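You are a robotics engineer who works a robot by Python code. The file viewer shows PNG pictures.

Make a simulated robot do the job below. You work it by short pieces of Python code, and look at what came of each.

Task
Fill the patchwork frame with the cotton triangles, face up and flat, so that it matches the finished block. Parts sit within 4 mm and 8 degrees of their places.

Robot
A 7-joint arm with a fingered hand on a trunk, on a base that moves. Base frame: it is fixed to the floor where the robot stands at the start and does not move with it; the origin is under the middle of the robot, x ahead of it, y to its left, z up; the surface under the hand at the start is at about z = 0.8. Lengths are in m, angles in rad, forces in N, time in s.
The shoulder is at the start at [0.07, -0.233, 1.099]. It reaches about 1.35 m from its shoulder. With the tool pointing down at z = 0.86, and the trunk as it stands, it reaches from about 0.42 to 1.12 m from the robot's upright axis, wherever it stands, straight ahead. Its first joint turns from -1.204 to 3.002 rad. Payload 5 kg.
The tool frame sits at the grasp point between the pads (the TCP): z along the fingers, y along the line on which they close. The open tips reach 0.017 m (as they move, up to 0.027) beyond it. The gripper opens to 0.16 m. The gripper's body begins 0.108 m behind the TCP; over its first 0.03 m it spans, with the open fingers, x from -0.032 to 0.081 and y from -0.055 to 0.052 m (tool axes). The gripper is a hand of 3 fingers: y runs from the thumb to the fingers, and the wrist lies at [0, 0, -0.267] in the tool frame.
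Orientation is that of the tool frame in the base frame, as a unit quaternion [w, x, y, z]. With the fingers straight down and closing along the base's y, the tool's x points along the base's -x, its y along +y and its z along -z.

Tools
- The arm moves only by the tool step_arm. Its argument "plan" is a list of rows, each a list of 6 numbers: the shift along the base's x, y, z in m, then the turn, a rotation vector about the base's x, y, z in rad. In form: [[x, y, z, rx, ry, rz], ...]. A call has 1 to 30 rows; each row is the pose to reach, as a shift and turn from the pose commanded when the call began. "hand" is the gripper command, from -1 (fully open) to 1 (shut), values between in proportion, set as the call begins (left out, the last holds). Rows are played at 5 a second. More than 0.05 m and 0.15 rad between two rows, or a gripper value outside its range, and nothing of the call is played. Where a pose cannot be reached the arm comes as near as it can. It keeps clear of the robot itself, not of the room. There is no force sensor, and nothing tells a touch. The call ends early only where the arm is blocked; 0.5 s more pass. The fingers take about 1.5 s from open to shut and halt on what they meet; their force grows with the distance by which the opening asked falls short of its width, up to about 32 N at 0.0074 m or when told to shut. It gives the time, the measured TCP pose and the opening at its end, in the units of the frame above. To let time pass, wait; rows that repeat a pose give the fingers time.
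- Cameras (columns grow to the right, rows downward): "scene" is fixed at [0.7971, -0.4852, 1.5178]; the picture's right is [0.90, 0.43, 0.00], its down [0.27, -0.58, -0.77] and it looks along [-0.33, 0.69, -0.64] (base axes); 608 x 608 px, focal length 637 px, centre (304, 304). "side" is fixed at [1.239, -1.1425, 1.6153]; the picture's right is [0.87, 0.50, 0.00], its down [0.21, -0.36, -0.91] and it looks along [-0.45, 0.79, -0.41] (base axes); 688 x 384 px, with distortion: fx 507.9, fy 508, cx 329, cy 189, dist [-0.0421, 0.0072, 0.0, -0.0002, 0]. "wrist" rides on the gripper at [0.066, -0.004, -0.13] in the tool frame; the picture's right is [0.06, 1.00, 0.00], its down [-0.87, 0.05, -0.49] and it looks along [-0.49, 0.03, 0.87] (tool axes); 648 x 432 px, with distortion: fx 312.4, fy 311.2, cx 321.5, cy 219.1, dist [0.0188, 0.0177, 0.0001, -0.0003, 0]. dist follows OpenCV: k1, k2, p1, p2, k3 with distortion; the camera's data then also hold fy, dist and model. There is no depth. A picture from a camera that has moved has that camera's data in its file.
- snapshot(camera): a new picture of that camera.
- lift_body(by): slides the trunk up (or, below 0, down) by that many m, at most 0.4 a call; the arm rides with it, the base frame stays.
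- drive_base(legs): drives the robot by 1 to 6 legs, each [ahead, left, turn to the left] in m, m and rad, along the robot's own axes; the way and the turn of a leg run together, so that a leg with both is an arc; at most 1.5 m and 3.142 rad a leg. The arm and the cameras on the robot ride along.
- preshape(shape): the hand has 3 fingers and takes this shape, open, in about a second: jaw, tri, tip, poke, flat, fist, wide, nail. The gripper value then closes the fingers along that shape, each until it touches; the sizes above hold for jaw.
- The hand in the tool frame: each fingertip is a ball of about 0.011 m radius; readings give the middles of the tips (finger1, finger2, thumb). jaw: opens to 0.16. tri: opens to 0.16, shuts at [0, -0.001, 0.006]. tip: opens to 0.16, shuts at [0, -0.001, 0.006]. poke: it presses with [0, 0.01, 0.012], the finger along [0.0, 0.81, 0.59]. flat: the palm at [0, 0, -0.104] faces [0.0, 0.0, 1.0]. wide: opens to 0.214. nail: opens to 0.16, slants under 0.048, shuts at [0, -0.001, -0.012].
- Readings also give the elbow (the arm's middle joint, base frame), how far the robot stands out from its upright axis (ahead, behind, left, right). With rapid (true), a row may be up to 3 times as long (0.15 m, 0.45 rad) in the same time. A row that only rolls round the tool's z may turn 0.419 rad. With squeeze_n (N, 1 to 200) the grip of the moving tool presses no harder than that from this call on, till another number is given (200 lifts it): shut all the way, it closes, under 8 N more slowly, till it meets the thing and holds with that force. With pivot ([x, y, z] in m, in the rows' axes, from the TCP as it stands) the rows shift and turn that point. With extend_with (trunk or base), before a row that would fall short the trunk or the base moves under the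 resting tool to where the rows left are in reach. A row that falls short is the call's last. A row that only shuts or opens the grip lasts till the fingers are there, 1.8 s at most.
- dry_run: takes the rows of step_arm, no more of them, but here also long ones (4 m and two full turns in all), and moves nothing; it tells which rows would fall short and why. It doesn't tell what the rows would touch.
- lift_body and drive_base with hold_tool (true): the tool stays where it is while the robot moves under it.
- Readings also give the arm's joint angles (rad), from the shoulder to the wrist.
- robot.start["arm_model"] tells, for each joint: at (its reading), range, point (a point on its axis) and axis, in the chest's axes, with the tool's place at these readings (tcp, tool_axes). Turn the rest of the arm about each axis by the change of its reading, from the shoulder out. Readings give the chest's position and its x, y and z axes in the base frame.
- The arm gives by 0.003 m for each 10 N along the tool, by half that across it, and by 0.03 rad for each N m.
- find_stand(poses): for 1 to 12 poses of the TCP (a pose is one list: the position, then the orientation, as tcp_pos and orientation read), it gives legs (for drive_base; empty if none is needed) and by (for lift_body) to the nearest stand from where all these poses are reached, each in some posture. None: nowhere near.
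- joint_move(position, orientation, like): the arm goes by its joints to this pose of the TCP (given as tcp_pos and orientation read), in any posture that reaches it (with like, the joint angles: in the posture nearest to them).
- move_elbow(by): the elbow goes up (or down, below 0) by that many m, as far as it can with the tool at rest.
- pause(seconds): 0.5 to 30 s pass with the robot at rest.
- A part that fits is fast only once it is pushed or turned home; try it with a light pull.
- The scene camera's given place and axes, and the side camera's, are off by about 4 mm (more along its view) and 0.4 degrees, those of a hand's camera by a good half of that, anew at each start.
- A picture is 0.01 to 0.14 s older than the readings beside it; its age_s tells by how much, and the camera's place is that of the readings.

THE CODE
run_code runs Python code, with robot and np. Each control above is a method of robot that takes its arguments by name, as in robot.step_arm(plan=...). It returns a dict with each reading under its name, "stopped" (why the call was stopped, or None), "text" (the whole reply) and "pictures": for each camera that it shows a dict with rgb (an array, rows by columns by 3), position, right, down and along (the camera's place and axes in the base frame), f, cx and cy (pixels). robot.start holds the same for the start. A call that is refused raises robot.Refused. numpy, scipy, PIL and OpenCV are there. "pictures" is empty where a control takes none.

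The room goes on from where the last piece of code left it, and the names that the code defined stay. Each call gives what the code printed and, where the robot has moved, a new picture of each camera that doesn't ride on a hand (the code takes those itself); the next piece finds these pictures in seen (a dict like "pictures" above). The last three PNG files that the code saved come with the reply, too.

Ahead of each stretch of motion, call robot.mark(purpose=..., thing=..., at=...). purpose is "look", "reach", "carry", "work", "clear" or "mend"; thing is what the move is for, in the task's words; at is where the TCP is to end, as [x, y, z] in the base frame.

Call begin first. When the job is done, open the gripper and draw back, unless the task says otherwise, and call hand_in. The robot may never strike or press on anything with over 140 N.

Request:
begin()

```text
The code runs in /workdir/runs/start0.
time_s: 0.0
tcp_pos: [0.5535, 0.1993, 1.1023]
orientation: [0.0, 0.0, 1.0, -0.001]
opening: 0.1597
shape: jaw
fingertips: [[0.0153, 0.0898, 0.0068], [-0.0146, 0.0897, 0.0074], [0.0004, -0.0918, 0.0051]]
joint angles: [2.37, 0.068, -1.702, 1.799, -1.29, 0.754, 1.787]
elbow: [0.4655, -0.2356, 1.5]
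trunk travel left (down, up): [-0.489, 0.451]
robot x, y, heading: [-0.0003, -0.0031, -0.001]
stands out: [0.612, 0.28, 0.301, 0.319]
chest position: [0.0039, -0.0025, 1.0978]
chest axes: [[1.0, 0.0, -0.0038], [0.0, 1.0, 0.0012], [0.0038, -0.0012, 1.0]]
at 0 s; pictures: scene, side
```

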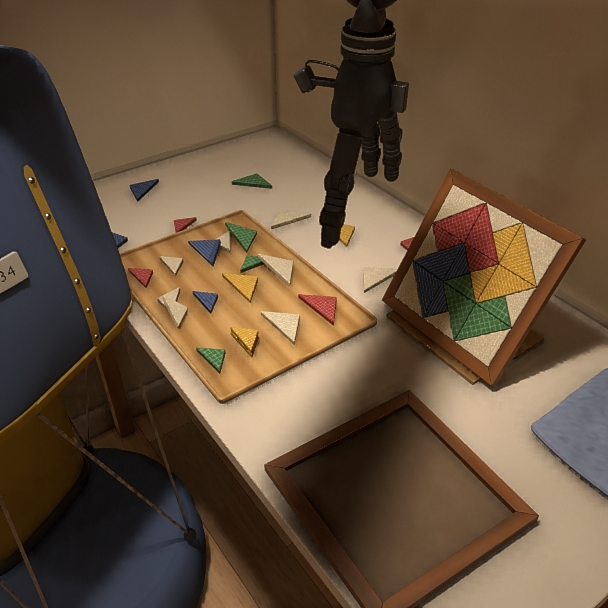

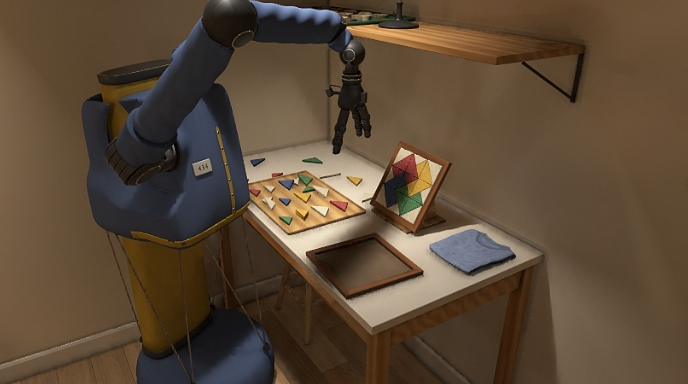

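```python
import numpy as np, cv2
from PIL import Image
print(robot.start.keys())
print(robot.start['arm_model'])
for k,v in robot.start['pictures'].items():
    print(k,{a:b for a,b in v.items() if a!='rgb'})
w=robot.snapshot(camera='wrist')
print(w.keys()); print(w['text'])
print({a:b for a,b in w['pictures']['wrist'].items() if a!='rgb'})
def up(img,box,s,name):
    x0,y0,x1,y1=box
    c=cv2.resize(np.ascontiguousarray(img[y0:y1,x0:x1]),None,fx=s,fy=s,interpolation=cv2.INTER_CUBIC)
    Image.fromarray(c).save(name)
sc=robot.start['pictures']['scene']['rgb']
up(sc,(370,150,608,400),4,'a.png')
up(sc,(90,150,430,410),4,'b.png')
up(w['pictures']['wrist']['rgb'],(0,0,648,432),2,'c.png')
```

```text
dict_keys(['stopped', 'text', 'time_s', 'tcp_pos', 'orientation', 'opening', 'shape', 'fingertips', 'joint angles', 'elbow', 'trunk travel left (down, up)', 'robot x, y, heading', 'stands out', 'chest position', 'chest axes', 'pictures', 'arm_model'])
{'at': [2.37016, 0.06894, -1.701, 1.79943, -1.2898, 0.75485, 1.78739], 'range': [[-1.15192, 2.96706], [-0.40143, 2.56563], [-2.56563, 2.56563], [0.03491, 2.51327], [-1.46608, 1.46608], [-2.00713, 2.00713], [-3.00197, 3.00197]], 'point': [[0.0658, -0.144, 0.001], [0.0658, -0.2319, 0.0011], [0.1825, -0.2434, 0.122], [0.4602, -0.2328, 0.4027], [0.4784, 0.1883, 0.3422], [0.5419, 0.2021, 0.274], [0.5423, 0.202, 0.219]], 'axis': [[0.0, -1.0, 0.0012], [0.7196, -0.0008, -0.6944], [0.6927, -0.068, 0.718], [-0.7073, 0.1303, 0.6948], [0.7066, 0.1579, 0.6897], [-0.2152, 0.9766, -0.0031], [0.0068, -0.0017, -1.0]], 'slides': [False, False, False, False, False, False, False], 'tcp': [0.5437, 0.2016, 0.0073], 'tool_axes': [[-1.0, -0.0004, -0.0068], [-0.0004, 1.0, -0.0017], [0.0068, -0.0017, -1.0]]}
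scene {'position': array([ 0.7971, -0.4852,  1.5178]), 'right': array([0.9044, 0.4267, 0.    ]), 'down': array([ 0.2746, -0.582 , -0.7654]), 'along': array([-0.3266,  0.6922, -0.6435]), 'f': 637.2, 'cx': 304.0, 'cy': 304.0, 'age_s': 0.061}
wrist {'position': array([0.4854, 0.1941, 1.2319]), 'right': array([-0.0631,  0.998 ,  0.0012]), 'down': array([0.8696, 0.0545, 0.4907]), 'along': array([ 0.4897,  0.032 , -0.8714]), 'f': 312.4, 'cx': 321.5, 'cy': 219.1, 'fy': 311.2, 'dist': array([ 0.0188,  0.0177,  0.0001, -0.0003,  0.    ]), 'model': 'radial', 'age_s': 0.05}
side {'position': array([ 1.239 , -1.1425,  1.6153]), 'right': array([0.8675, 0.4974, 0.    ]), 'down': array([ 0.2054, -0.3582, -0.9108]), 'along': array([-0.453 ,  0.7901, -0.4129]), 'f': 507.9, 'cx': 329.0, 'cy': 189.0, 'fy': 508.0, 'dist': array([-0.0421,  0.0072,  0.    , -0.0002,  0.    ]), 'model': 'radial', 'age_s': 0.064}
dict_keys(['stopped', 'text', 'taken', 'pictures'])
taken
{'position': array([0.4854, 0.1941, 1.2319]), 'right': array([-0.0631,  0.998 ,  0.0012]), 'down': array([0.8696, 0.0545, 0.4907]), 'along': array([ 0.4897,  0.032 , -0.8714]), 'f': 312.4, 'cx': 321.5, 'cy': 219.1, 'fy': 311.2, 'dist': array([ 0.0188,  0.0177,  0.0001, -0.0003,  0.    ]), 'model': 'radial', 'age_s': 0.05}
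at 0 s; pictures: a.png, b.png, c.png
```

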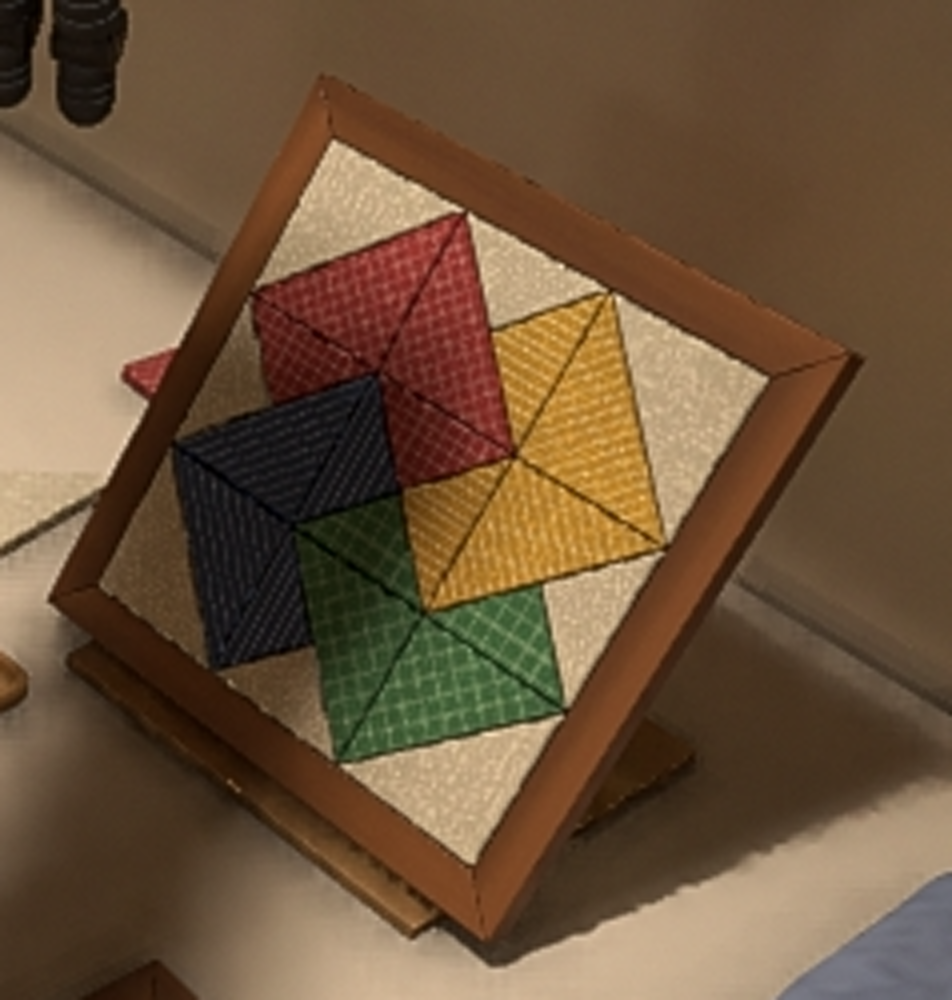

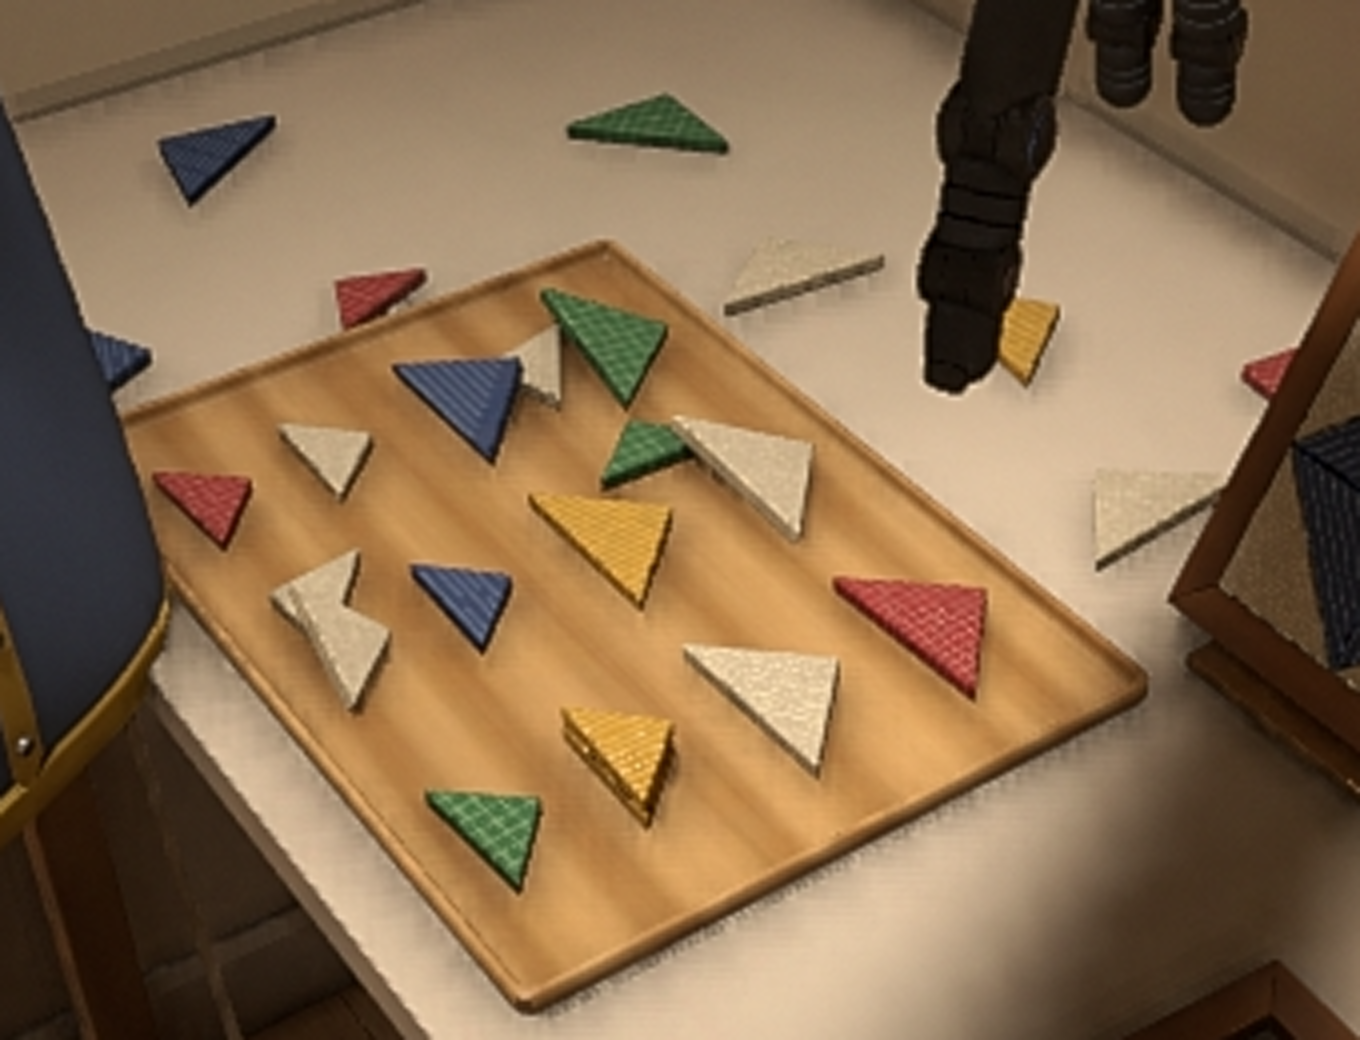

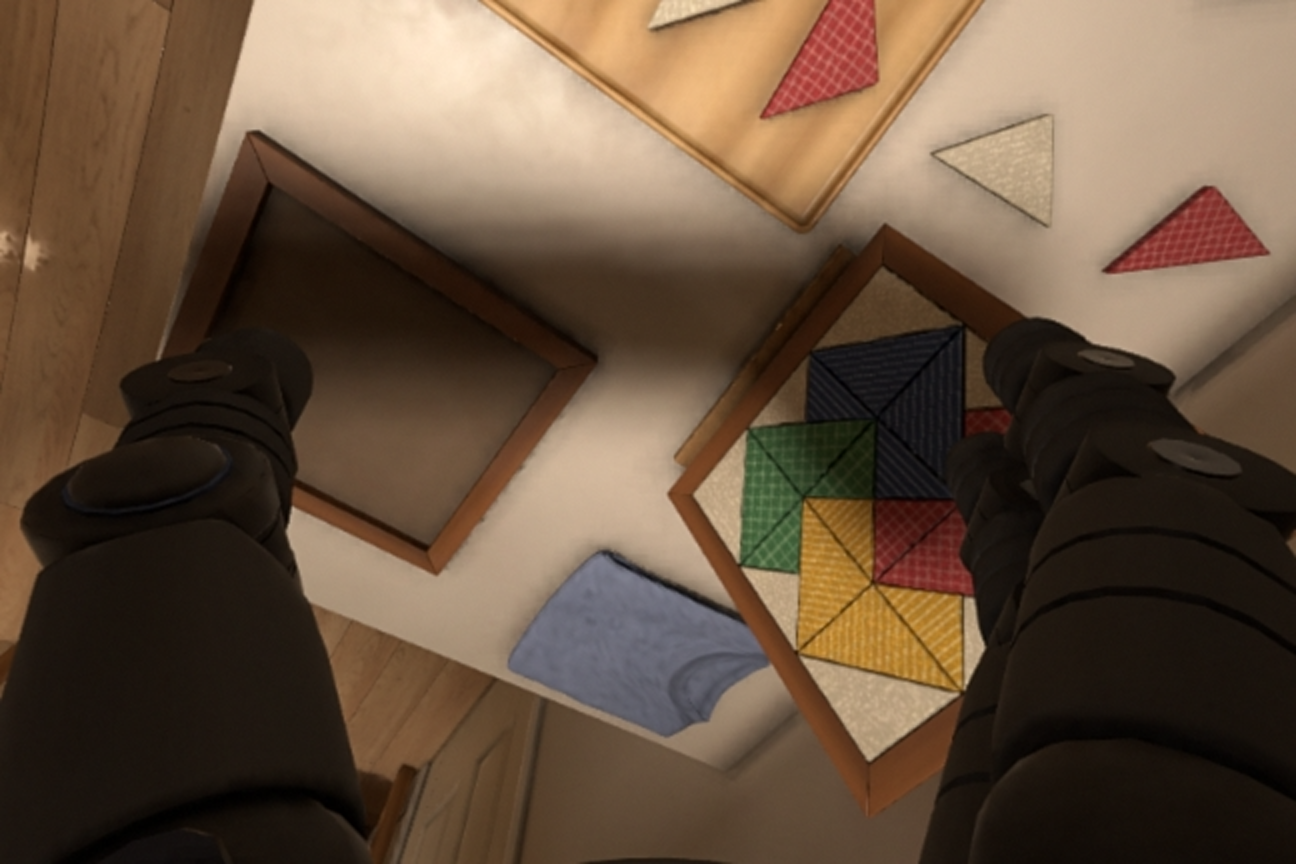

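```python
from scipy.spatial.transform import Rotation as Rot
from scipy.optimize import least_squares
np.set_printoptions(precision=4,suppress=True,linewidth=160)
def camK(c):
    K=np.array([[c['f'],0,c['cx']],[0,c.get('fy',c['f']),c['cy']],[0,0,1.]])
    d=np.array(c.get('dist',np.zeros(5)),float)
    R=np.array([c['right'],c['down'],c['along']],float)
    return K,d,R,np.array(c['position'],float)
def proj(c,P):
    K,d,R,p=camK(c)
    P=np.asarray(P,float); sh=P.shape[:-1]
    q=(P.reshape(-1,3)-p)@R.T
    x=q[:,0]/q[:,2]; y=q[:,1]/q[:,2]; r2=x*x+y*y
    k=1+d[0]*r2+d[1]*r2*r2+d[4]*r2**3
    xd=x*k+2*d[2]*x*y+d[3]*(r2+2*x*x); yd=y*k+d[2]*(r2+2*y*y)+2*d[3]*x*y
    uv=np.stack([K[0,0]*xd+K[0,2],K[1,1]*yd+K[1,2]],1)
    uv[q[:,2]<0.01]=-1e4
    return uv.reshape(sh+(2,))
def ray(c,uv):
    K,d,R,p=camK(c)
    n=cv2.undistortPoints(np.asarray(uv,float).reshape(-1,1,2),K,d).reshape(-1,2)
    v=np.c_[n,np.ones(len(n))]@R
    return p,v/np.linalg.norm(v,axis=1)[:,None]
def onz(c,uv,z):
    p,v=ray(c,uv); t=(z-p[2])/v[:,2]
    return p+v*t[:,None]
def tri(obs):
    A=np.zeros((3,3));b=np.zeros(3)
    for c,uv in obs:
        p,v=ray(c,uv);v=v[0];M=np.eye(3)-np.outer(v,v);A+=M;b+=M@p
    X=np.linalg.solve(A,b)
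    return X,[np.round(proj(c,X)-np.array(uv),1) for c,uv in obs]
S0=robot.start['pictures']['scene'];D0=robot.start['pictures']['side'];W0=w['pictures']['wrist']
def ortho(c,x0,x1,y0,y1,z,res=0.0005,grid=0.05):
    # picture: right = +x, up = +y
    xs=np.arange(x0,x1,res);ys=np.arange(y1,y0,-res)
    X,Y=np.meshgrid(xs,ys)
    uv=proj(c,np.stack([X,Y,np.full_like(X,z)],-1)).astype(np.float32)
    im=cv2.remap(c['rgb'],uv[...,0],uv[...,1],cv2.INTER_CUBIC)
    if grid:
        for x in np.arange(np.ceil(x0/grid)*grid,x1,grid):
            u=int(round((x-x0)/res));cv2.line(im,(u,0),(u,10),(255,255,0),1);cv2.putText(im,'%.2f'%x,(u-15,22),0,0.4,(255,255,0),1)
        for y in np.arange(np.ceil(y0/grid)*grid,y1,grid):
            v=int(round((y1-y)/res));cv2.line(im,(0,v),(10,v),(255,255,0),1);cv2.putText(im,'%.2f'%y,(12,v+4),0,0.4,(255,255,0),1)
    return im
print(tri([(S0,(409,390.5)),(W0,(298.5,179)),(D0,(376,233))]))
print(tri([(S0,(538,517)),(W0,(218.5,286.5)),(D0,(423,270))]))
print(tri([(S0,(265,466)),(W0,(124.5,66)),(D0,(306.5,252))]))
print(tri([(S0,(90+972/4,150+690/4)),(W0,(381,59))]))
print(tri([(S0,(90+1098/4,150+562/4)),(W0,(466,77))]))
Image.fromarray(ortho(S0,-0.1,1.1,-0.25,0.95,0.8,0.001)).save('a.png')
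up(D0['rgb'],(230,120,560,340),4,'b.png')
up(sc,(240,370,608,608),3,'c.png')
```

```text
(array([0.6605, 0.1707, 0.8077]), [array([-0.7, -3.6]), array([-1.,  1.]), array([0. , 1.5])])
(array([0.8706, 0.0354, 0.8118]), [array([-1.4, -5.4]), array([-1.5,  0.9]), array([0.4, 2. ])])
(array([ 0.5289, -0.0411,  0.8087]), [array([-0.7, -4.4]), array([-1. ,  1.8]), array([-0.2,  1.7])])
(array([0.4973, 0.2685, 0.7962]), [array([ 0.7, -0.1]), array([-0.3, -1. ])])
(array([0.5117, 0.3814, 0.7891]), [array([ 0.7, -0.2]), array([-0.4, -1. ])])
at 0 s; pictures: a.png, b.png, c.png
```

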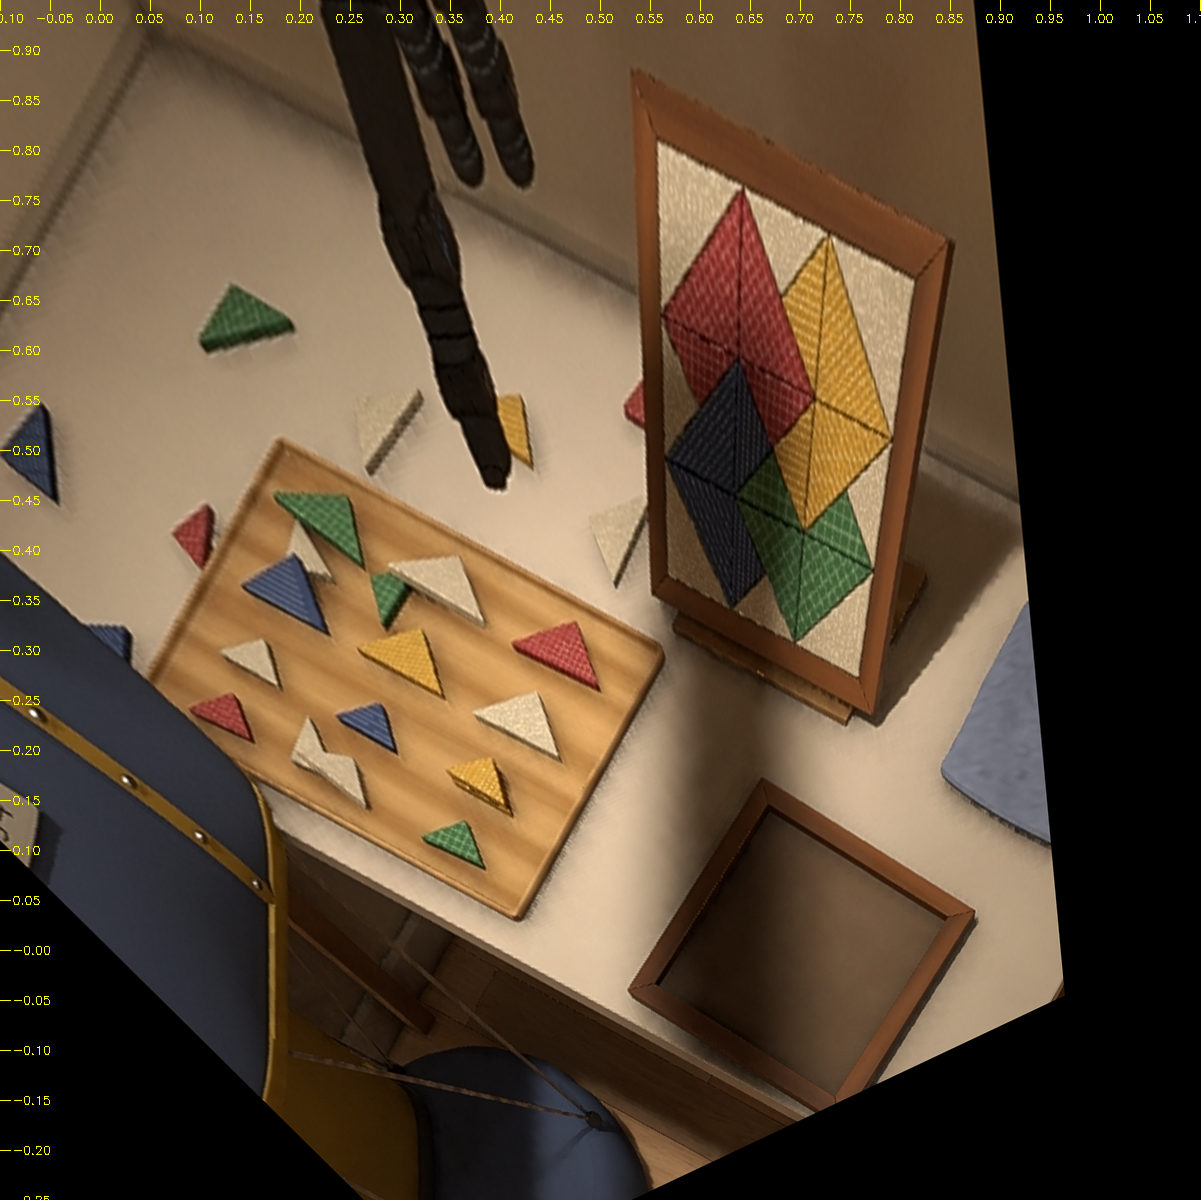

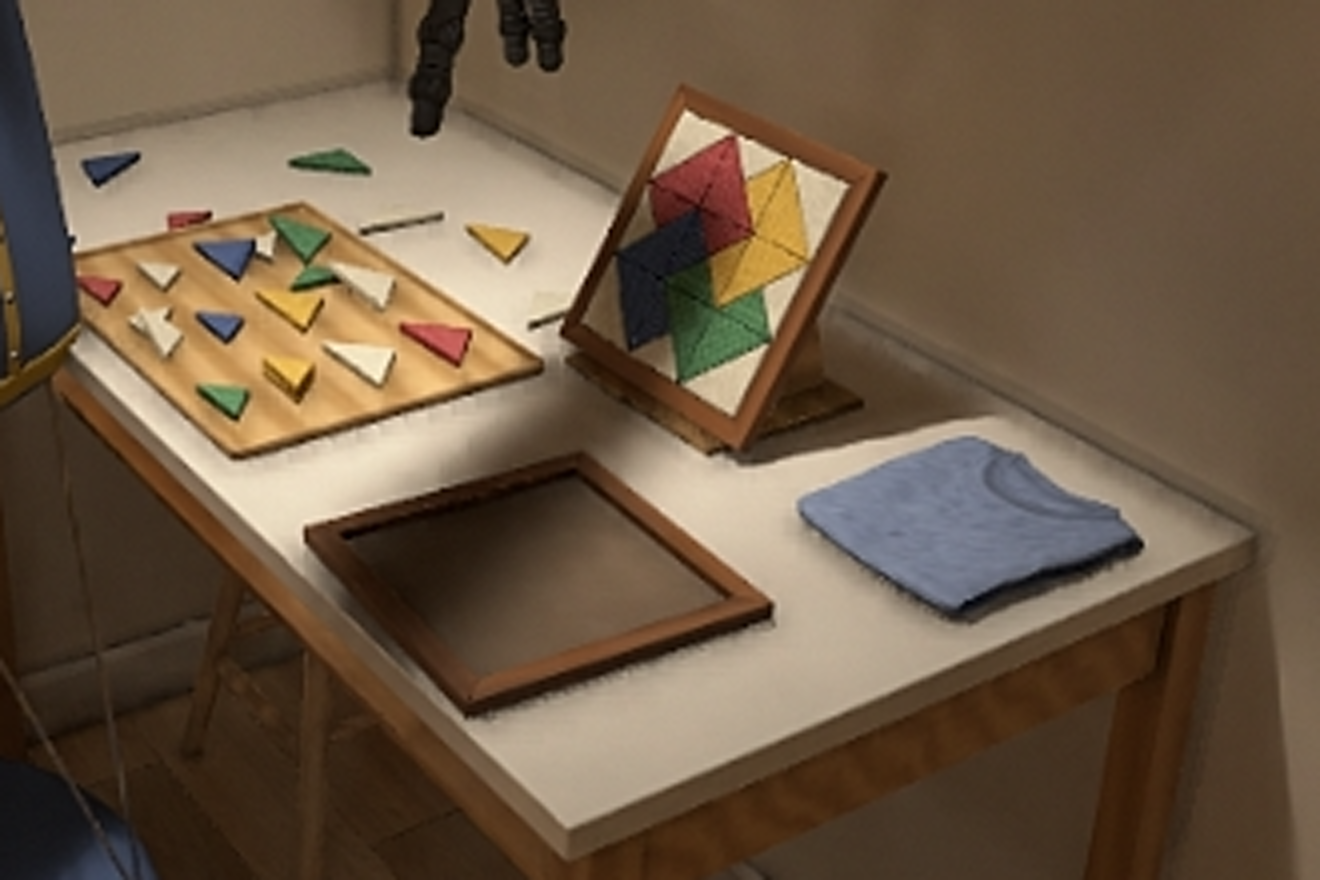

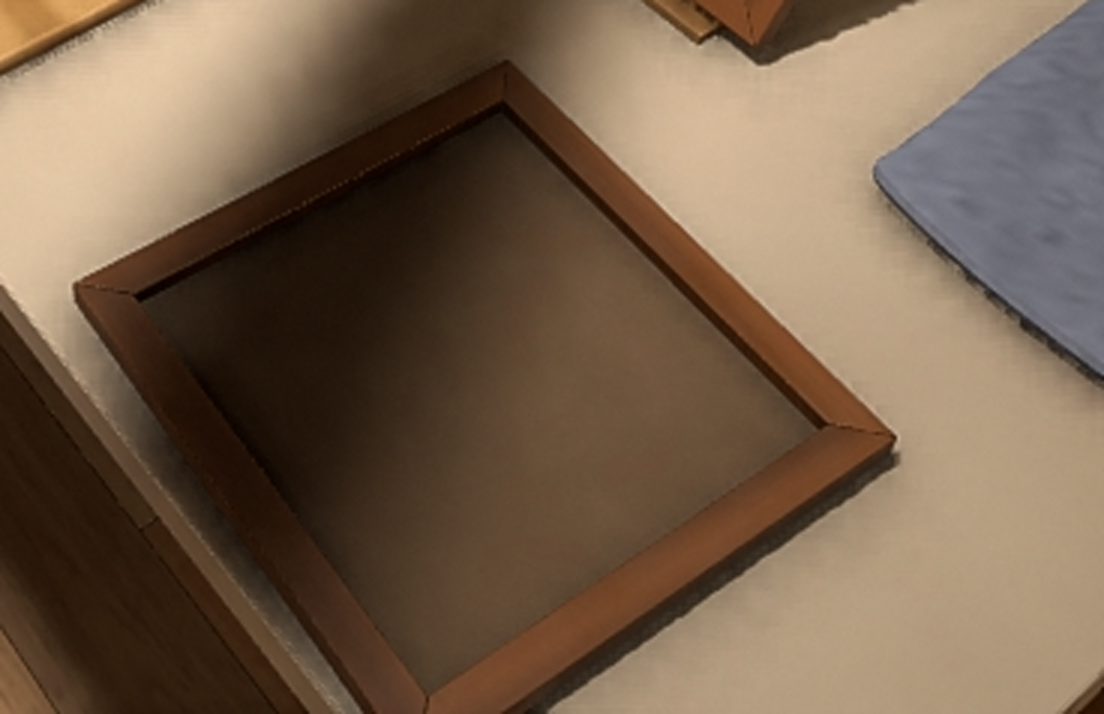

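```python
# table corners from the side picture
zt=0.79
pts={'front right':(230+568/4,120+828/4),'back right':(230+1258/4,120+530/4),'back left':(230+395/4,120+80/4),'front edge':(230+70/4,120+340/4)}
for k,v in pts.items(): print(k,onz(D0,[v],zt))
print('scene back-left',onz(S0,[(276,125)],zt),'scene left edge',onz(S0,[(95,181)],zt),'back edge',onz(S0,[(607,324)],zt),'front',onz(S0,[(340,607),(140,345)],zt))
up(D0['rgb'],(280,0,620,130),4,'a.png')
# block rectify
src=np.array([(333,138),(770,378),(475,865),(100,588)])/4+np.array([370,150])-0.375
H=cv2.getPerspectiveTransform(src.astype(np.float32),np.float32([(50,50),(680,50),(680,680),(50,680)]))
Image.fromarray(cv2.warpPerspective(sc,H,(730,730),flags=cv2.INTER_CUBIC)).save('b.png')
srcd=np.array([(685,110),(852,183),(736,415),(583,327)])/4+np.array([230,120])-0.375
for a,b in zip(src,srcd): print(tri([(S0,a),(D0,b)]))
print(proj(D0,S0['position']))
Image.fromarray(ortho(W0,0.35,0.95,-0.2,0.65,0.8,0.0007)).save('c.png')
```

```text
front right [[ 0.8354 -0.2254  0.79  ]]
back right [[1.1515 0.3554 0.79  ]]
back left [[0.0373 0.9509 0.79  ]]
front edge [[0.1441 0.1636 0.79  ]]
scene back-left [[0.0438 0.9364 0.79  ]] scene left edge [[-0.1957  0.4905  0.79  ]] back edge [[0.9193 0.4708 0.79  ]] front [[ 0.6924 -0.1677  0.79  ]
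 [ 0.228   0.0873  0.79  ]]
(array([0.6334, 0.4066, 1.0257]), [array([ 1.1, -1. ]), array([-0.5,  0.4])])
(array([0.8111, 0.3154, 1.0239]), [array([ 2.1, -1.9]), array([-0.8,  0.8])])
(array([0.763 , 0.2246, 0.849 ]), [array([ 1.4, -0.8]), array([-0.6,  0.4])])
(array([0.5838, 0.324 , 0.8427]), [array([ 0.6, -0.3]), array([-0.3,  0.1])])
[291.4416  30.9361]
at 0 s; pictures: a.png, b.png, c.png
```

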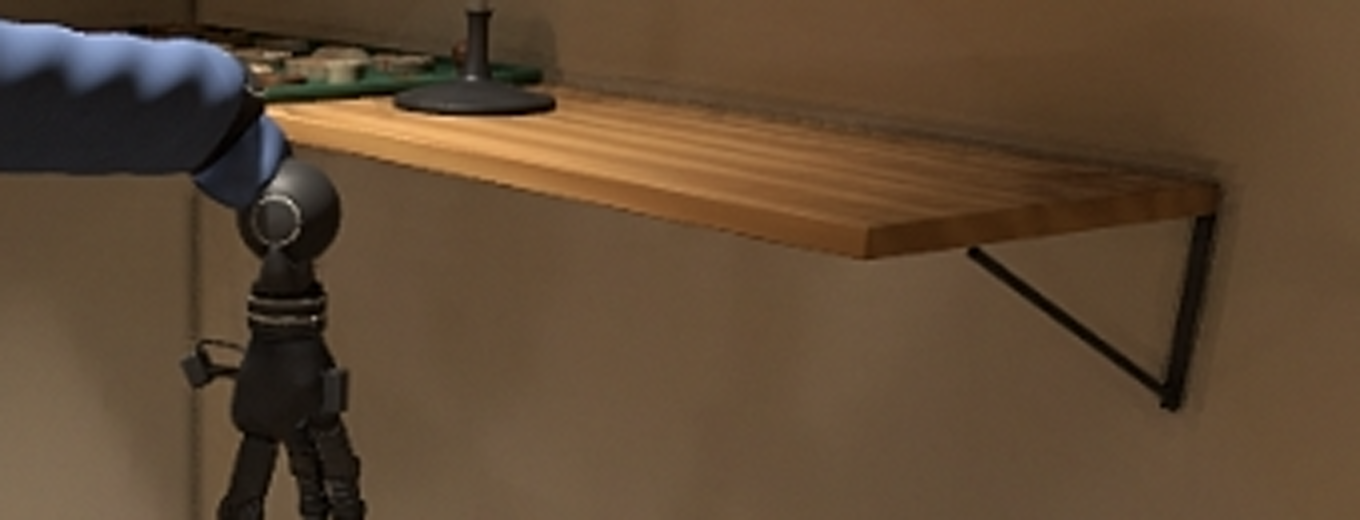

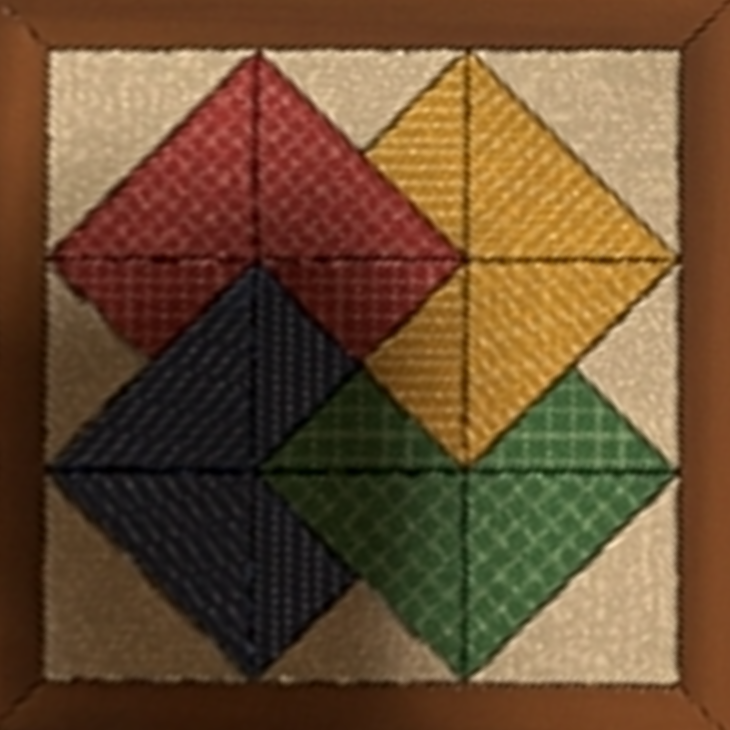

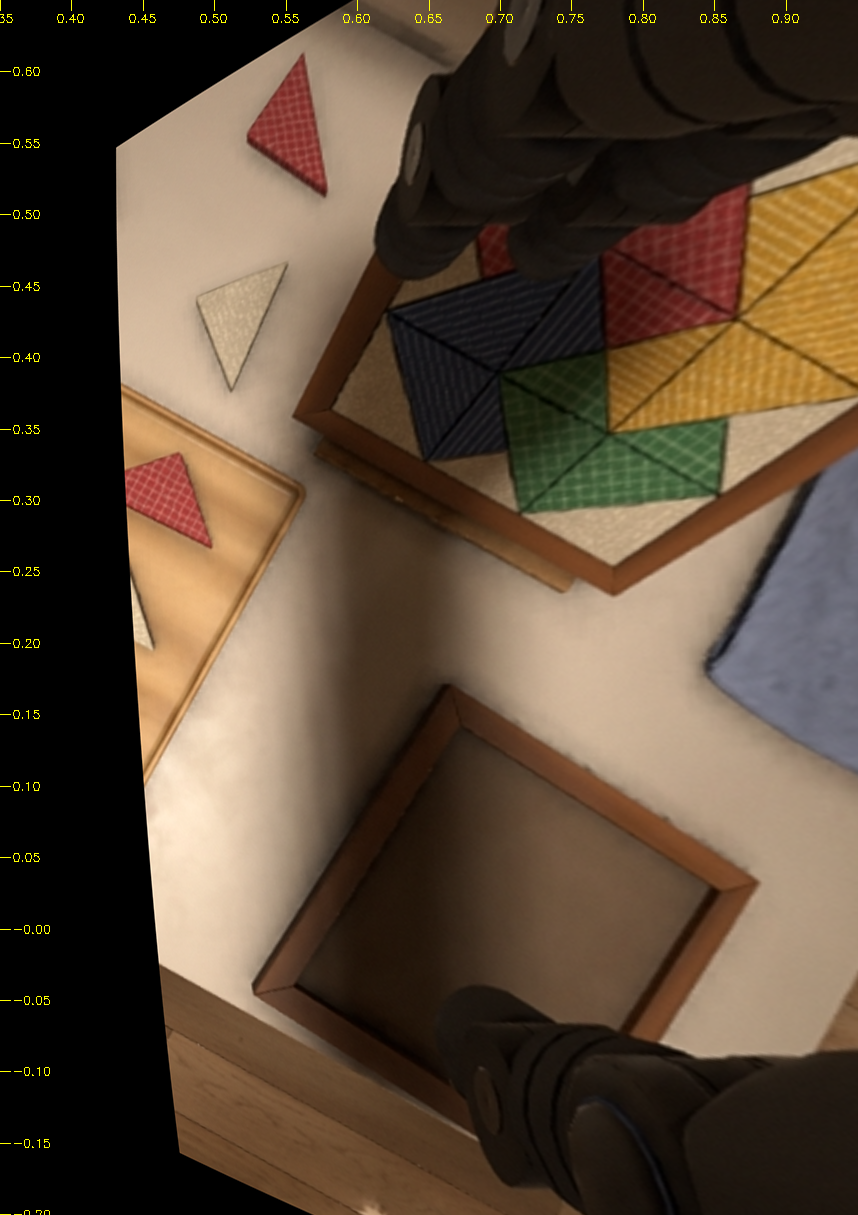

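```python
TA=np.radians(-28.0)
U=np.array([np.cos(TA),np.sin(TA),0]);V=np.array([-np.sin(TA),np.cos(TA),0])
uv_=lambda P:np.array([np.dot(P,U),np.dot(P,V),P[2]])
p,v=ray(D0,[(585,46.3)]);v=v[0];t=(0.855-p@V)/(v@V);Pb=p+t*v;print('shelf back',Pb,uv_(Pb))
for q in [(497,57.5),(349,26.5)]:
    P=onz(D0,[q],Pb[2])[0];print('shelf front',P,uv_(P))
def toolR(yaw):
    # yaw = direction (base angle) of the tool's y axis (thumb -> fingers)
    y=np.array([np.cos(yaw),np.sin(yaw),0]);z=np.array([0,0,-1.]);x=np.cross(y,z)
    return np.c_[x,y,z]
def quat(R):
    q=Rot.from_matrix(R).as_quat();return [float(q[3]),float(q[0]),float(q[1]),float(q[2])]
def Rq(q): return Rot.from_quat([q[1],q[2],q[3],q[0]]).as_matrix()
P=[(-0.06,0.5,180),(0.09,0.41,180),(0.01,0.31,45),(0.14,0.63,100),(0.55,0.56,190),(0.36,0.11,65),(0.13,0.235,65),(0.7,0.0,0),(0.8,0.02,0),(0.72,-0.1,-90),(0.6,-0.03,180)]
poses=[[x,y,0.81]+quat(toolR(np.radians(a))) for x,y,a in P]
r=robot.find_stand(poses=poses);print(r['text'])
# floor features in the side picture
for q in [(140,350),(0,372),(100,345),(275,375)]:
    Pq=onz(D0,[q],0.0)[0];print(q,Pq,uv_(Pq))
up(D0['rgb'],(0,0,440,384),3,'a.png')
```

```text
shelf back [1.1499 0.3569 1.4146] [0.8478 0.855  1.4146]
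shelf front [0.9901 0.0587 1.4146] [0.8467 0.5166 1.4146]
shelf front [0.4301 0.4011 1.4146] [0.1915 0.5561 1.4146]
legs: [[0.0, 0.15, 0.0], [0.0, 0.0, 0.524]]
by: 0.4
(140, 350) [-0.3965 -0.0221  0.    ] [-0.3397 -0.2056  0.    ]
(0, 372) [-0.8153 -0.4322  0.    ] [-0.517  -0.7644  0.    ]
(100, 345) [-0.5829 -0.0939  0.    ] [-0.4705 -0.3565  0.    ]
(275, 375) [0.2243 0.1632 0.    ] [0.1215 0.2495 0.    ]
at 0 s; pictures: scene, side, a.png
```

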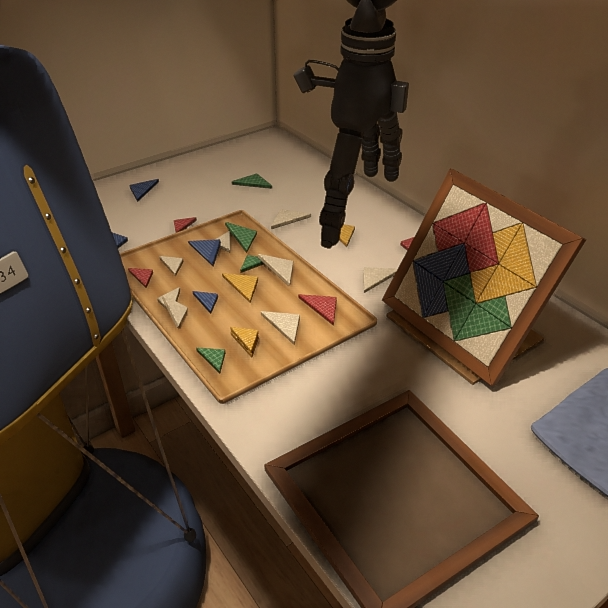

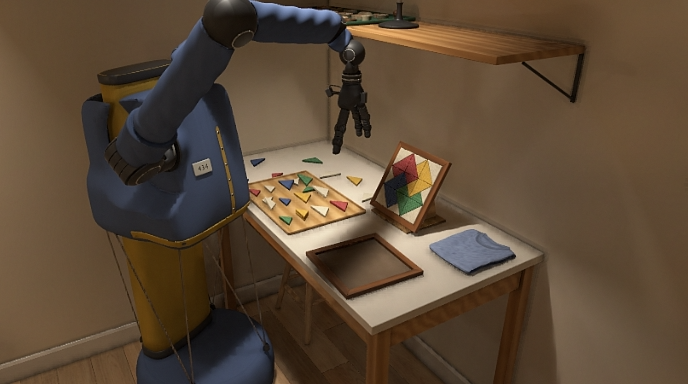

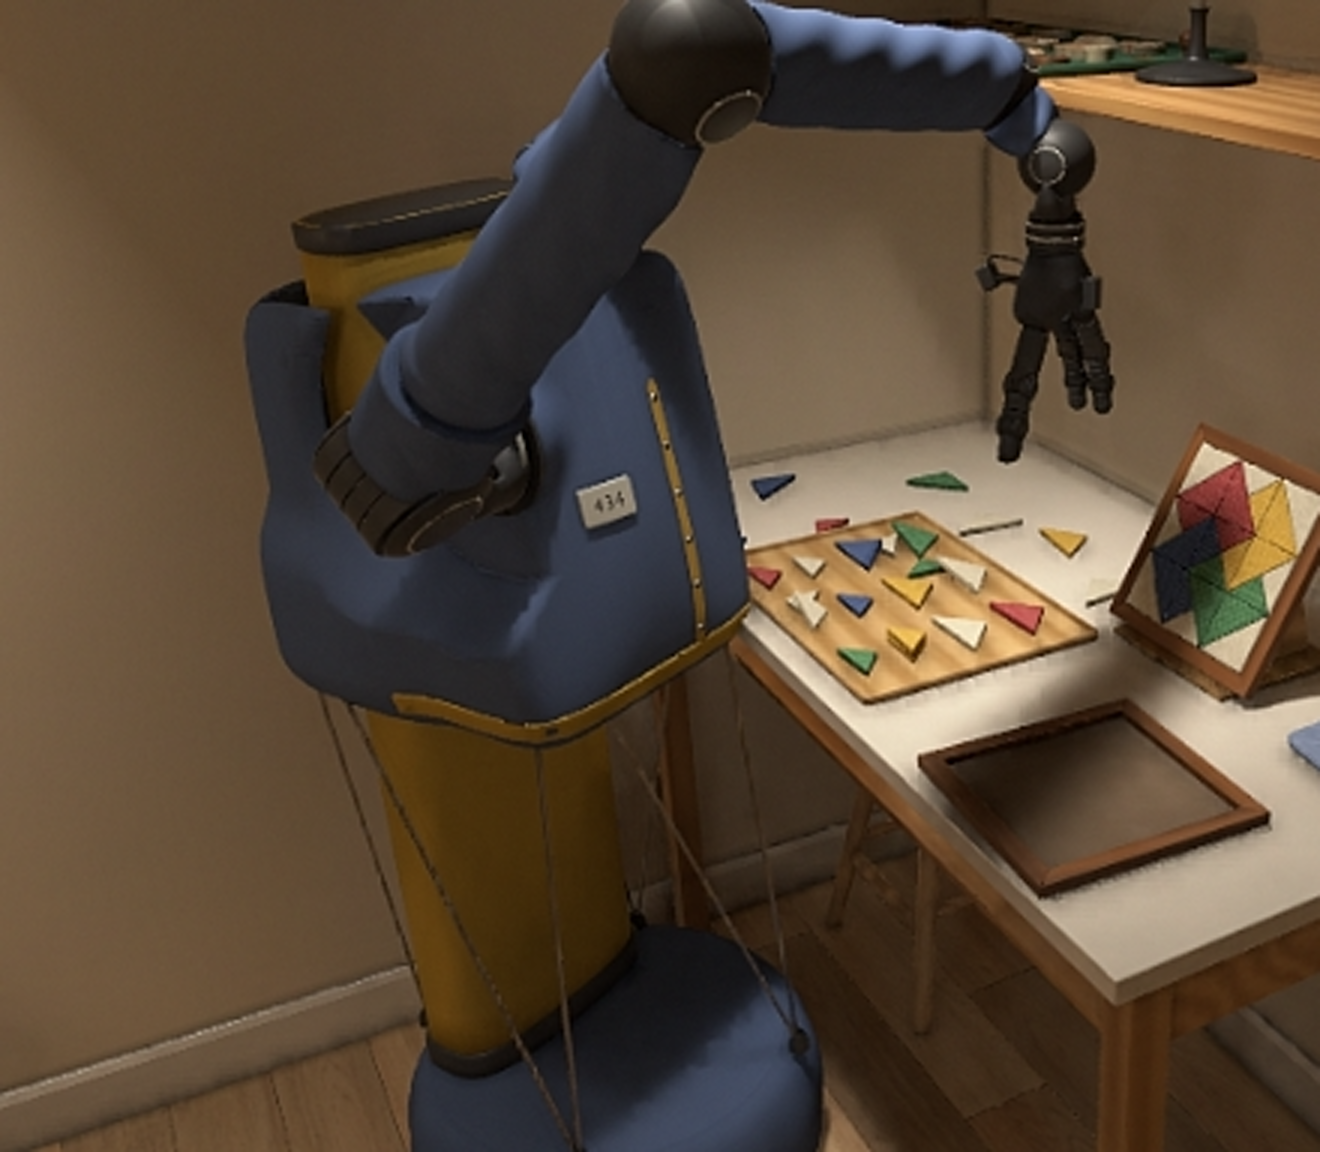

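```python
AM=robot.start['arm_model']
q_at=np.array(AM['at']);q_rng=np.array(AM['range']);J_pt=np.array(AM['point']);J_ax=np.array(AM['axis']);J_ax/=np.linalg.norm(J_ax,axis=1)[:,None]
tcp0=np.array(AM['tcp']);Rt0=np.array(AM['tool_axes']).T
def rodr(a,t):
    K=np.array([[0,-a[2],a[1]],[a[2],0,-a[0]],[-a[1],a[0],0]]);return np.eye(3)+np.sin(t)*K+(1-np.cos(t))*K@K
def fk(q):
    R=np.eye(3);t=np.zeros(3);pts=[];axs=[]
    for i in range(7):
        pts.append(R@J_pt[i]+t);axs.append(R@J_ax[i])
        Ri=rodr(J_ax[i],q[i]-q_at[i]);t=R@(J_pt[i]-Ri@J_pt[i])+t;R=R@Ri
    return R@tcp0+t,R@Rt0,np.array(pts),np.array(axs)
qm=q_rng.mean(1);qh=(q_rng[:,1]-q_rng[:,0])/2
def ik_pos(p,q0,it=150):
    # position + tool down, yaw free (joint 7), joints kept central
    q=q0.copy()
    for _ in range(it):
        t,R,pts,axs=fk(q)
        e=np.r_[p-t,np.cross(R[:,2],[0,0,-1.])[:2]]
        J=np.r_[np.cross(axs,t-pts).T,axs.T[:2]][:,:6]
        Ji=J.T@np.linalg.inv(J@J.T+1e-4*np.eye(5))
        g=-(((q-qm)/qh)**3/qh)[:6]*0.3
        dq=Ji@e+(np.eye(6)-Ji@J)@g
        dq*=min(1,0.2/np.abs(dq).max());q[:6]=np.clip(q[:6]+dq,q_rng[:6,0],q_rng[:6,1])
    t,R,pts,axs=fk(q)
    return q,np.linalg.norm(p-t),pts,R
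targets={'blueL':(-0.06,0.5),'blueS':(0.01,0.31),'greenL':(0.14,0.63),'redL':(0.55,0.56),'greenS':(0.36,0.11),'redS':(0.13,0.235),'fr c':(0.7,0),'fr near':(0.57,-0.035),'fr right':(0.84,0.03),'fr nr':(0.73,-0.13)}
def evalstand(u,v,h,zc):
    b=u*U+v*V+np.array([0,0,zc]);Rb=rodr([0,0,1.],np.radians(h))
    print('stand',u,v,h,zc)
    for k,(x,y) in targets.items():
        q,e,pts,R=ik_pos(Rb.T@(np.array([x,y,0.81])-b),q_at)
        Rw=Rb@R;yaw=np.degrees(np.arctan2(Rw[1,1],Rw[0,1]));mid=yaw+np.degrees(q[6])
        print('  %-8s err %.3f'%(k,e),np.round(q[:6],2),'elbow uvz',np.round(uv_(Rb@pts[3]+b),2),'yaw at j7=0: %.0f'%mid)
evalstand(0.12,-0.22,62,1.098)
evalstand(0.12,-0.22,50,1.25)
evalstand(0.05,-0.20,55,1.20)
```

```text
stand 0.12 -0.22 62 1.098
  blueL    err 0.000 [ 2.02 -0.37 -1.98  1.36 -1.08  0.53] elbow uvz [0.12 0.31 1.31] yaw at j7=0: 254
  blueS    err 0.000 [ 2.08 -0.12 -1.89  1.95 -1.03  0.34] elbow uvz [0.25 0.33 1.36] yaw at j7=0: 271
  greenL   err 0.000 [ 1.94 -0.29 -2.17  1.03 -1.12  0.67] elbow uvz [0.16 0.35 1.27] yaw at j7=0: 230
  redL     err 0.000 [ 1.93  0.18 -2.25  1.1  -1.17  0.59] elbow uvz [0.43 0.38 1.27] yaw at j7=0: 205
  greenS   err 0.000 [ 2.13  0.64 -2.06  2.47 -1.15  0.18] elbow uvz [0.66 0.25 1.33] yaw at j7=0: 252
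  redS     err 0.000 [ 2.08  0.12 -1.92  2.2  -1.04  0.25] elbow uvz [0.38 0.34 1.37] yaw at j7=0: 270
  fr c     err 0.032 [ 2.12  1.33 -2.04  2.16 -1.47  0.14] elbow uvz [ 0.89 -0.    1.17] yaw at j7=0: 199
  fr near  err 0.019 [ 2.13  1.3  -2.01  2.47 -1.47  0.17] elbow uvz [0.88 0.01 1.18] yaw at j7=0: 218
  fr right err 0.021 [ 2.12  1.28 -2.11  1.81 -1.47  0.15] elbow uvz [0.88 0.02 1.18] yaw at j7=0: 181
  fr nr    err 0.000 [ 0.    2.13 -0.32  2.26 -0.98  0.25] elbow uvz [ 0.83 -0.12  1.39] yaw at j7=0: 191
stand 0.12 -0.22 50 1.25
  blueL    err 0.157 [ 1.7  -0.4  -1.92  1.16 -1.22  0.26] elbow uvz [0.22 0.34 1.3 ] yaw at j7=0: 231
  blueS    err 0.000 [ 1.81 -0.35 -1.93  1.78 -1.09  0.13] elbow uvz [0.24 0.34 1.36] yaw at j7=0: 262
  greenL   err 0.157 [ 1.68 -0.4  -2.16  0.74 -1.17  0.53] elbow uvz [0.22 0.34 1.29] yaw at j7=0: 210
  redL     err 0.000 [ 1.68 -0.13 -2.23  0.78 -1.14  0.55] elbow uvz [0.37 0.36 1.29] yaw at j7=0: 197
  greenS   err 0.000 [ 1.83  0.38 -2.1   2.29 -1.08 -0.08] elbow uvz [0.64 0.27 1.37] yaw at j7=0: 244
  redS     err 0.000 [ 1.82 -0.12 -1.98  2.03 -1.07  0.03] elbow uvz [0.37 0.35 1.37] yaw at j7=0: 261
  fr c     err 0.000 [ 1.78  1.01 -2.05  2.02 -1.26 -0.02] elbow uvz [0.88 0.02 1.3 ] yaw at j7=0: 196
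  fr near  err 0.000 [ 1.8   0.97 -2.09  2.3  -1.24 -0.12] elbow uvz [0.87 0.04 1.31] yaw at j7=0: 213
  fr right err 0.000 [ 1.77  0.97 -2.05  1.68 -1.25  0.08] elbow uvz [0.87 0.04 1.3 ] yaw at j7=0: 180
  fr nr    err 0.000 [ 1.63  1.3  -1.84  2.1  -1.38 -0.09] elbow uvz [ 0.92 -0.13  1.25] yaw at j7=0: 186
stand 0.05 -0.2 55 1.2
  blueL    err 0.000 [ 1.86 -0.38 -1.96  1.46 -1.1   0.33] elbow uvz [0.11 0.35 1.34] yaw at j7=0: 252
  blueS    err 0.000 [ 1.91 -0.16 -1.93  2.01 -1.05  0.13] elbow uvz [0.23 0.37 1.37] yaw at j7=0: 268
  greenL   err 0.000 [ 1.8  -0.29 -2.08  1.1  -1.14  0.45] elbow uvz [0.16 0.38 1.3 ] yaw at j7=0: 227
  redL     err 0.000 [ 1.78  0.15 -2.17  1.06 -1.16  0.46] elbow uvz [0.41 0.38 1.3 ] yaw at j7=0: 199
  greenS   err 0.000 [ 1.94  0.64 -2.13  2.43 -1.13 -0.05] elbow uvz [0.65 0.24 1.35] yaw at j7=0: 242
  redS     err 0.000 [ 1.92  0.08 -1.99  2.24 -1.05  0.04] elbow uvz [0.36 0.37 1.38] yaw at j7=0: 265
  fr c     err 0.000 [ 1.79  1.27 -1.92  2.04 -1.42  0.  ] elbow uvz [ 0.83 -0.03  1.23] yaw at j7=0: 188
  fr near  err 0.000 [ 1.79  1.29 -1.92  2.35 -1.43 -0.05] elbow uvz [ 0.84 -0.04  1.23] yaw at j7=0: 205
  fr right err 0.000 [ 1.83  1.19 -2.    1.67 -1.38  0.08] elbow uvz [0.82 0.01 1.25] yaw at j7=0: 172
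  fr nr    err 0.022 [ 1.22  1.53 -1.28  2.08 -1.47 -0.04] elbow uvz [ 0.85 -0.17  1.19] yaw at j7=0: 176
at 0 s; pictures: none, as the robot has not moved
```

```python
import itertools,time
def score(u,v,h,zc):
    b=u*U+v*V+np.array([0,0,zc]);Rb=rodr([0,0,1.],np.radians(h));m=[];ev=[];q0=q_at
    for k in ['blueL','greenL','redL','greenS','fr near','fr nr']:
        x,y=targets[k]
        q,e,pts,R=ik_pos(Rb.T@(np.array([x,y,0.81])-b),q_at,50)
        mg=np.minimum(q-q_rng[:,0],q_rng[:,1]-q)[:6];mg[3]=min(mg[3],q[3]-0.45)
        m.append(mg.min()-10*e);ev.append(uv_(Rb@pts[3]+b)[1])
    return min(m),max(ev)
t0=time.time();res=[]
for u,v,h,zc in itertools.product([0.1,0.17,0.24],[-0.22,-0.27],[55,65,75],[1.1,1.25,1.4]):
    res.append((u,v,h,zc)+score(u,v,h,zc))
res.sort(key=lambda r:-r[4])
for r in res[:12]:print(np.round(r,2))
print(time.time()-t0)
```

```text
[ 0.1  -0.27 75.    1.4   0.28  0.4 ]
[ 0.1  -0.22 75.    1.4   0.19  0.44]
[ 0.17 -0.22 75.    1.4   0.18  0.45]
[ 0.17 -0.27 75.    1.4   0.16  0.4 ]
[ 0.1  -0.22 65.    1.4   0.11  0.41]
[ 0.1  -0.27 75.    1.25  0.08  0.39]
[ 0.1  -0.27 65.    1.4   0.08  0.36]
[ 0.1  -0.27 65.    1.25  0.07  0.37]
[ 0.1  -0.22 65.    1.25  0.04  0.41]
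[ 0.17 -0.27 75.    1.25  0.03  0.4 ]
[ 0.24 -0.27 75.    1.25  0.03  0.41]
[ 0.24 -0.22 75.    1.4   0.03  0.45]
13.185362815856934
at 0 s; pictures: none, as the robot has not moved
```

```python
evalstand(0.10,-0.26,72,1.38)
evalstand(0.08,-0.26,70,1.32)
goal=0.10*U-0.26*V;th=np.radians(72)
A=np.array([[np.sin(th),-(1-np.cos(th))],[1-np.cos(th),np.sin(th)]])/th
leg=np.linalg.solve(A,goal[:2]);print(goal,leg)
for s in np.linspace(0,1,7)[1:]:
    t=th*s;b=np.array([[np.sin(t),-(1-np.cos(t))],[1-np.cos(t),np.sin(t)]])/th@leg
    Rb=rodr([0,0,1.],t);b=np.r_[b,0]
    print(round(s,2),'base',uv_(b)[:2],'hand',uv_(b+Rb@[0.5535,0.2,1.1]),'chest corner',uv_(b+Rb@[0.18,0.2,0.85]))
```

```text
stand 0.1 -0.26 72 1.38
  blueL    err 0.000 [ 1.52 -0.16 -2.    1.24 -1.15  0.09] elbow uvz [0.1  0.36 1.34] yaw at j7=0: 244
  blueS    err 0.000 [ 1.57  0.06 -2.06  1.83 -1.09 -0.11] elbow uvz [0.22 0.4  1.37] yaw at j7=0: 262
  greenL   err 0.000 [ 1.49 -0.07 -2.03  0.85 -1.17  0.23] elbow uvz [0.15 0.38 1.32] yaw at j7=0: 219
  redL     err 0.000 [ 1.49  0.4  -2.01  0.89 -1.16  0.23] elbow uvz [0.41 0.4  1.33] yaw at j7=0: 194
  greenS   err 0.000 [ 1.49  0.89 -2.05  2.26 -1.16 -0.37] elbow uvz [0.66 0.29 1.33] yaw at j7=0: 237
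  redS     err 0.000 [ 1.58  0.3  -2.1   2.05 -1.09 -0.23] elbow uvz [0.35 0.41 1.37] yaw at j7=0: 259
  fr c     err 0.000 [ 0.79  1.48 -1.23  1.95 -1.19 -0.21] elbow uvz [0.85 0.01 1.33] yaw at j7=0: 186
  fr near  err 0.000 [ 0.76  1.47 -1.27  2.22 -1.2  -0.36] elbow uvz [0.85 0.01 1.32] yaw at j7=0: 201
  fr right err 0.000 [ 1.    1.43 -1.37  1.61 -1.2  -0.09] elbow uvz [0.84 0.04 1.33] yaw at j7=0: 171
  fr nr    err 0.000 [ 0.13  1.75 -0.86  2.03 -0.83 -0.13] elbow uvz [ 0.86 -0.04  1.46] yaw at j7=0: 180
stand 0.08 -0.26 70 1.32
  blueL    err 0.000 [ 1.63 -0.16 -2.02  1.34 -1.13  0.17] elbow uvz [0.1  0.36 1.34] yaw at j7=0: 247
  blueS    err 0.000 [ 1.69  0.06 -2.05  1.91 -1.08 -0.04] elbow uvz [0.22 0.39 1.37] yaw at j7=0: 264
  greenL   err 0.000 [ 1.59 -0.07 -2.07  0.96 -1.16  0.3 ] elbow uvz [0.15 0.38 1.32] yaw at j7=0: 222
  redL     err 0.000 [ 1.59  0.39 -2.07  0.94 -1.17  0.3 ] elbow uvz [0.41 0.39 1.31] yaw at j7=0: 195
  greenS   err 0.000 [ 1.64  0.89 -2.1   2.32 -1.18 -0.27] elbow uvz [0.66 0.27 1.33] yaw at j7=0: 238
  redS     err 0.000 [ 1.7   0.3  -2.1   2.13 -1.08 -0.15] elbow uvz [0.36 0.4  1.37] yaw at j7=0: 261
  fr c     err 0.000 [ 0.96  1.49 -1.27  1.97 -1.31 -0.16] elbow uvz [ 0.84 -0.01  1.29] yaw at j7=0: 186
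  fr near  err 0.000 [ 0.9   1.49 -1.28  2.26 -1.31 -0.27] elbow uvz [ 0.84 -0.02  1.28] yaw at j7=0: 202
  fr right err 0.000 [ 1.2   1.43 -1.48  1.61 -1.31 -0.06] elbow uvz [0.83 0.02 1.28] yaw at j7=0: 170
  fr nr    err 0.000 [ 0.04  1.84 -0.72  2.06 -0.86 -0.04] elbow uvz [ 0.84 -0.06  1.45] yaw at j7=0: 181
[-0.0338 -0.2765  0.    ] [-0.2029 -0.2179]
0.17 base [-0.0077 -0.0489] hand [0.2877 0.4601 1.1   ] chest corner [0.0016 0.22   0.85  ]
0.33 base [-0.0051 -0.0984] hand [0.1781 0.4609 1.1   ] chest corner [-0.0519  0.1666  0.85  ]
0.5 base [ 0.0078 -0.1462] hand [0.0706 0.4389 1.1   ] chest corner [-0.0931  0.1032  0.85  ]
0.67 base [ 0.0303 -0.1904] hand [-0.0299  0.3951  1.1   ] chest corner [-0.1202  0.0327  0.85  ]
0.83 base [ 0.0615 -0.2288] hand [-0.1191  0.3313  1.1   ] chest corner [-0.1321 -0.042   0.85  ]
1.0 base [ 0.1  -0.26] hand [-0.1931  0.2504  1.1   ] chest corner [-0.1282 -0.1175  0.85  ]
at 0 s; pictures: none, as the robot has not moved
```

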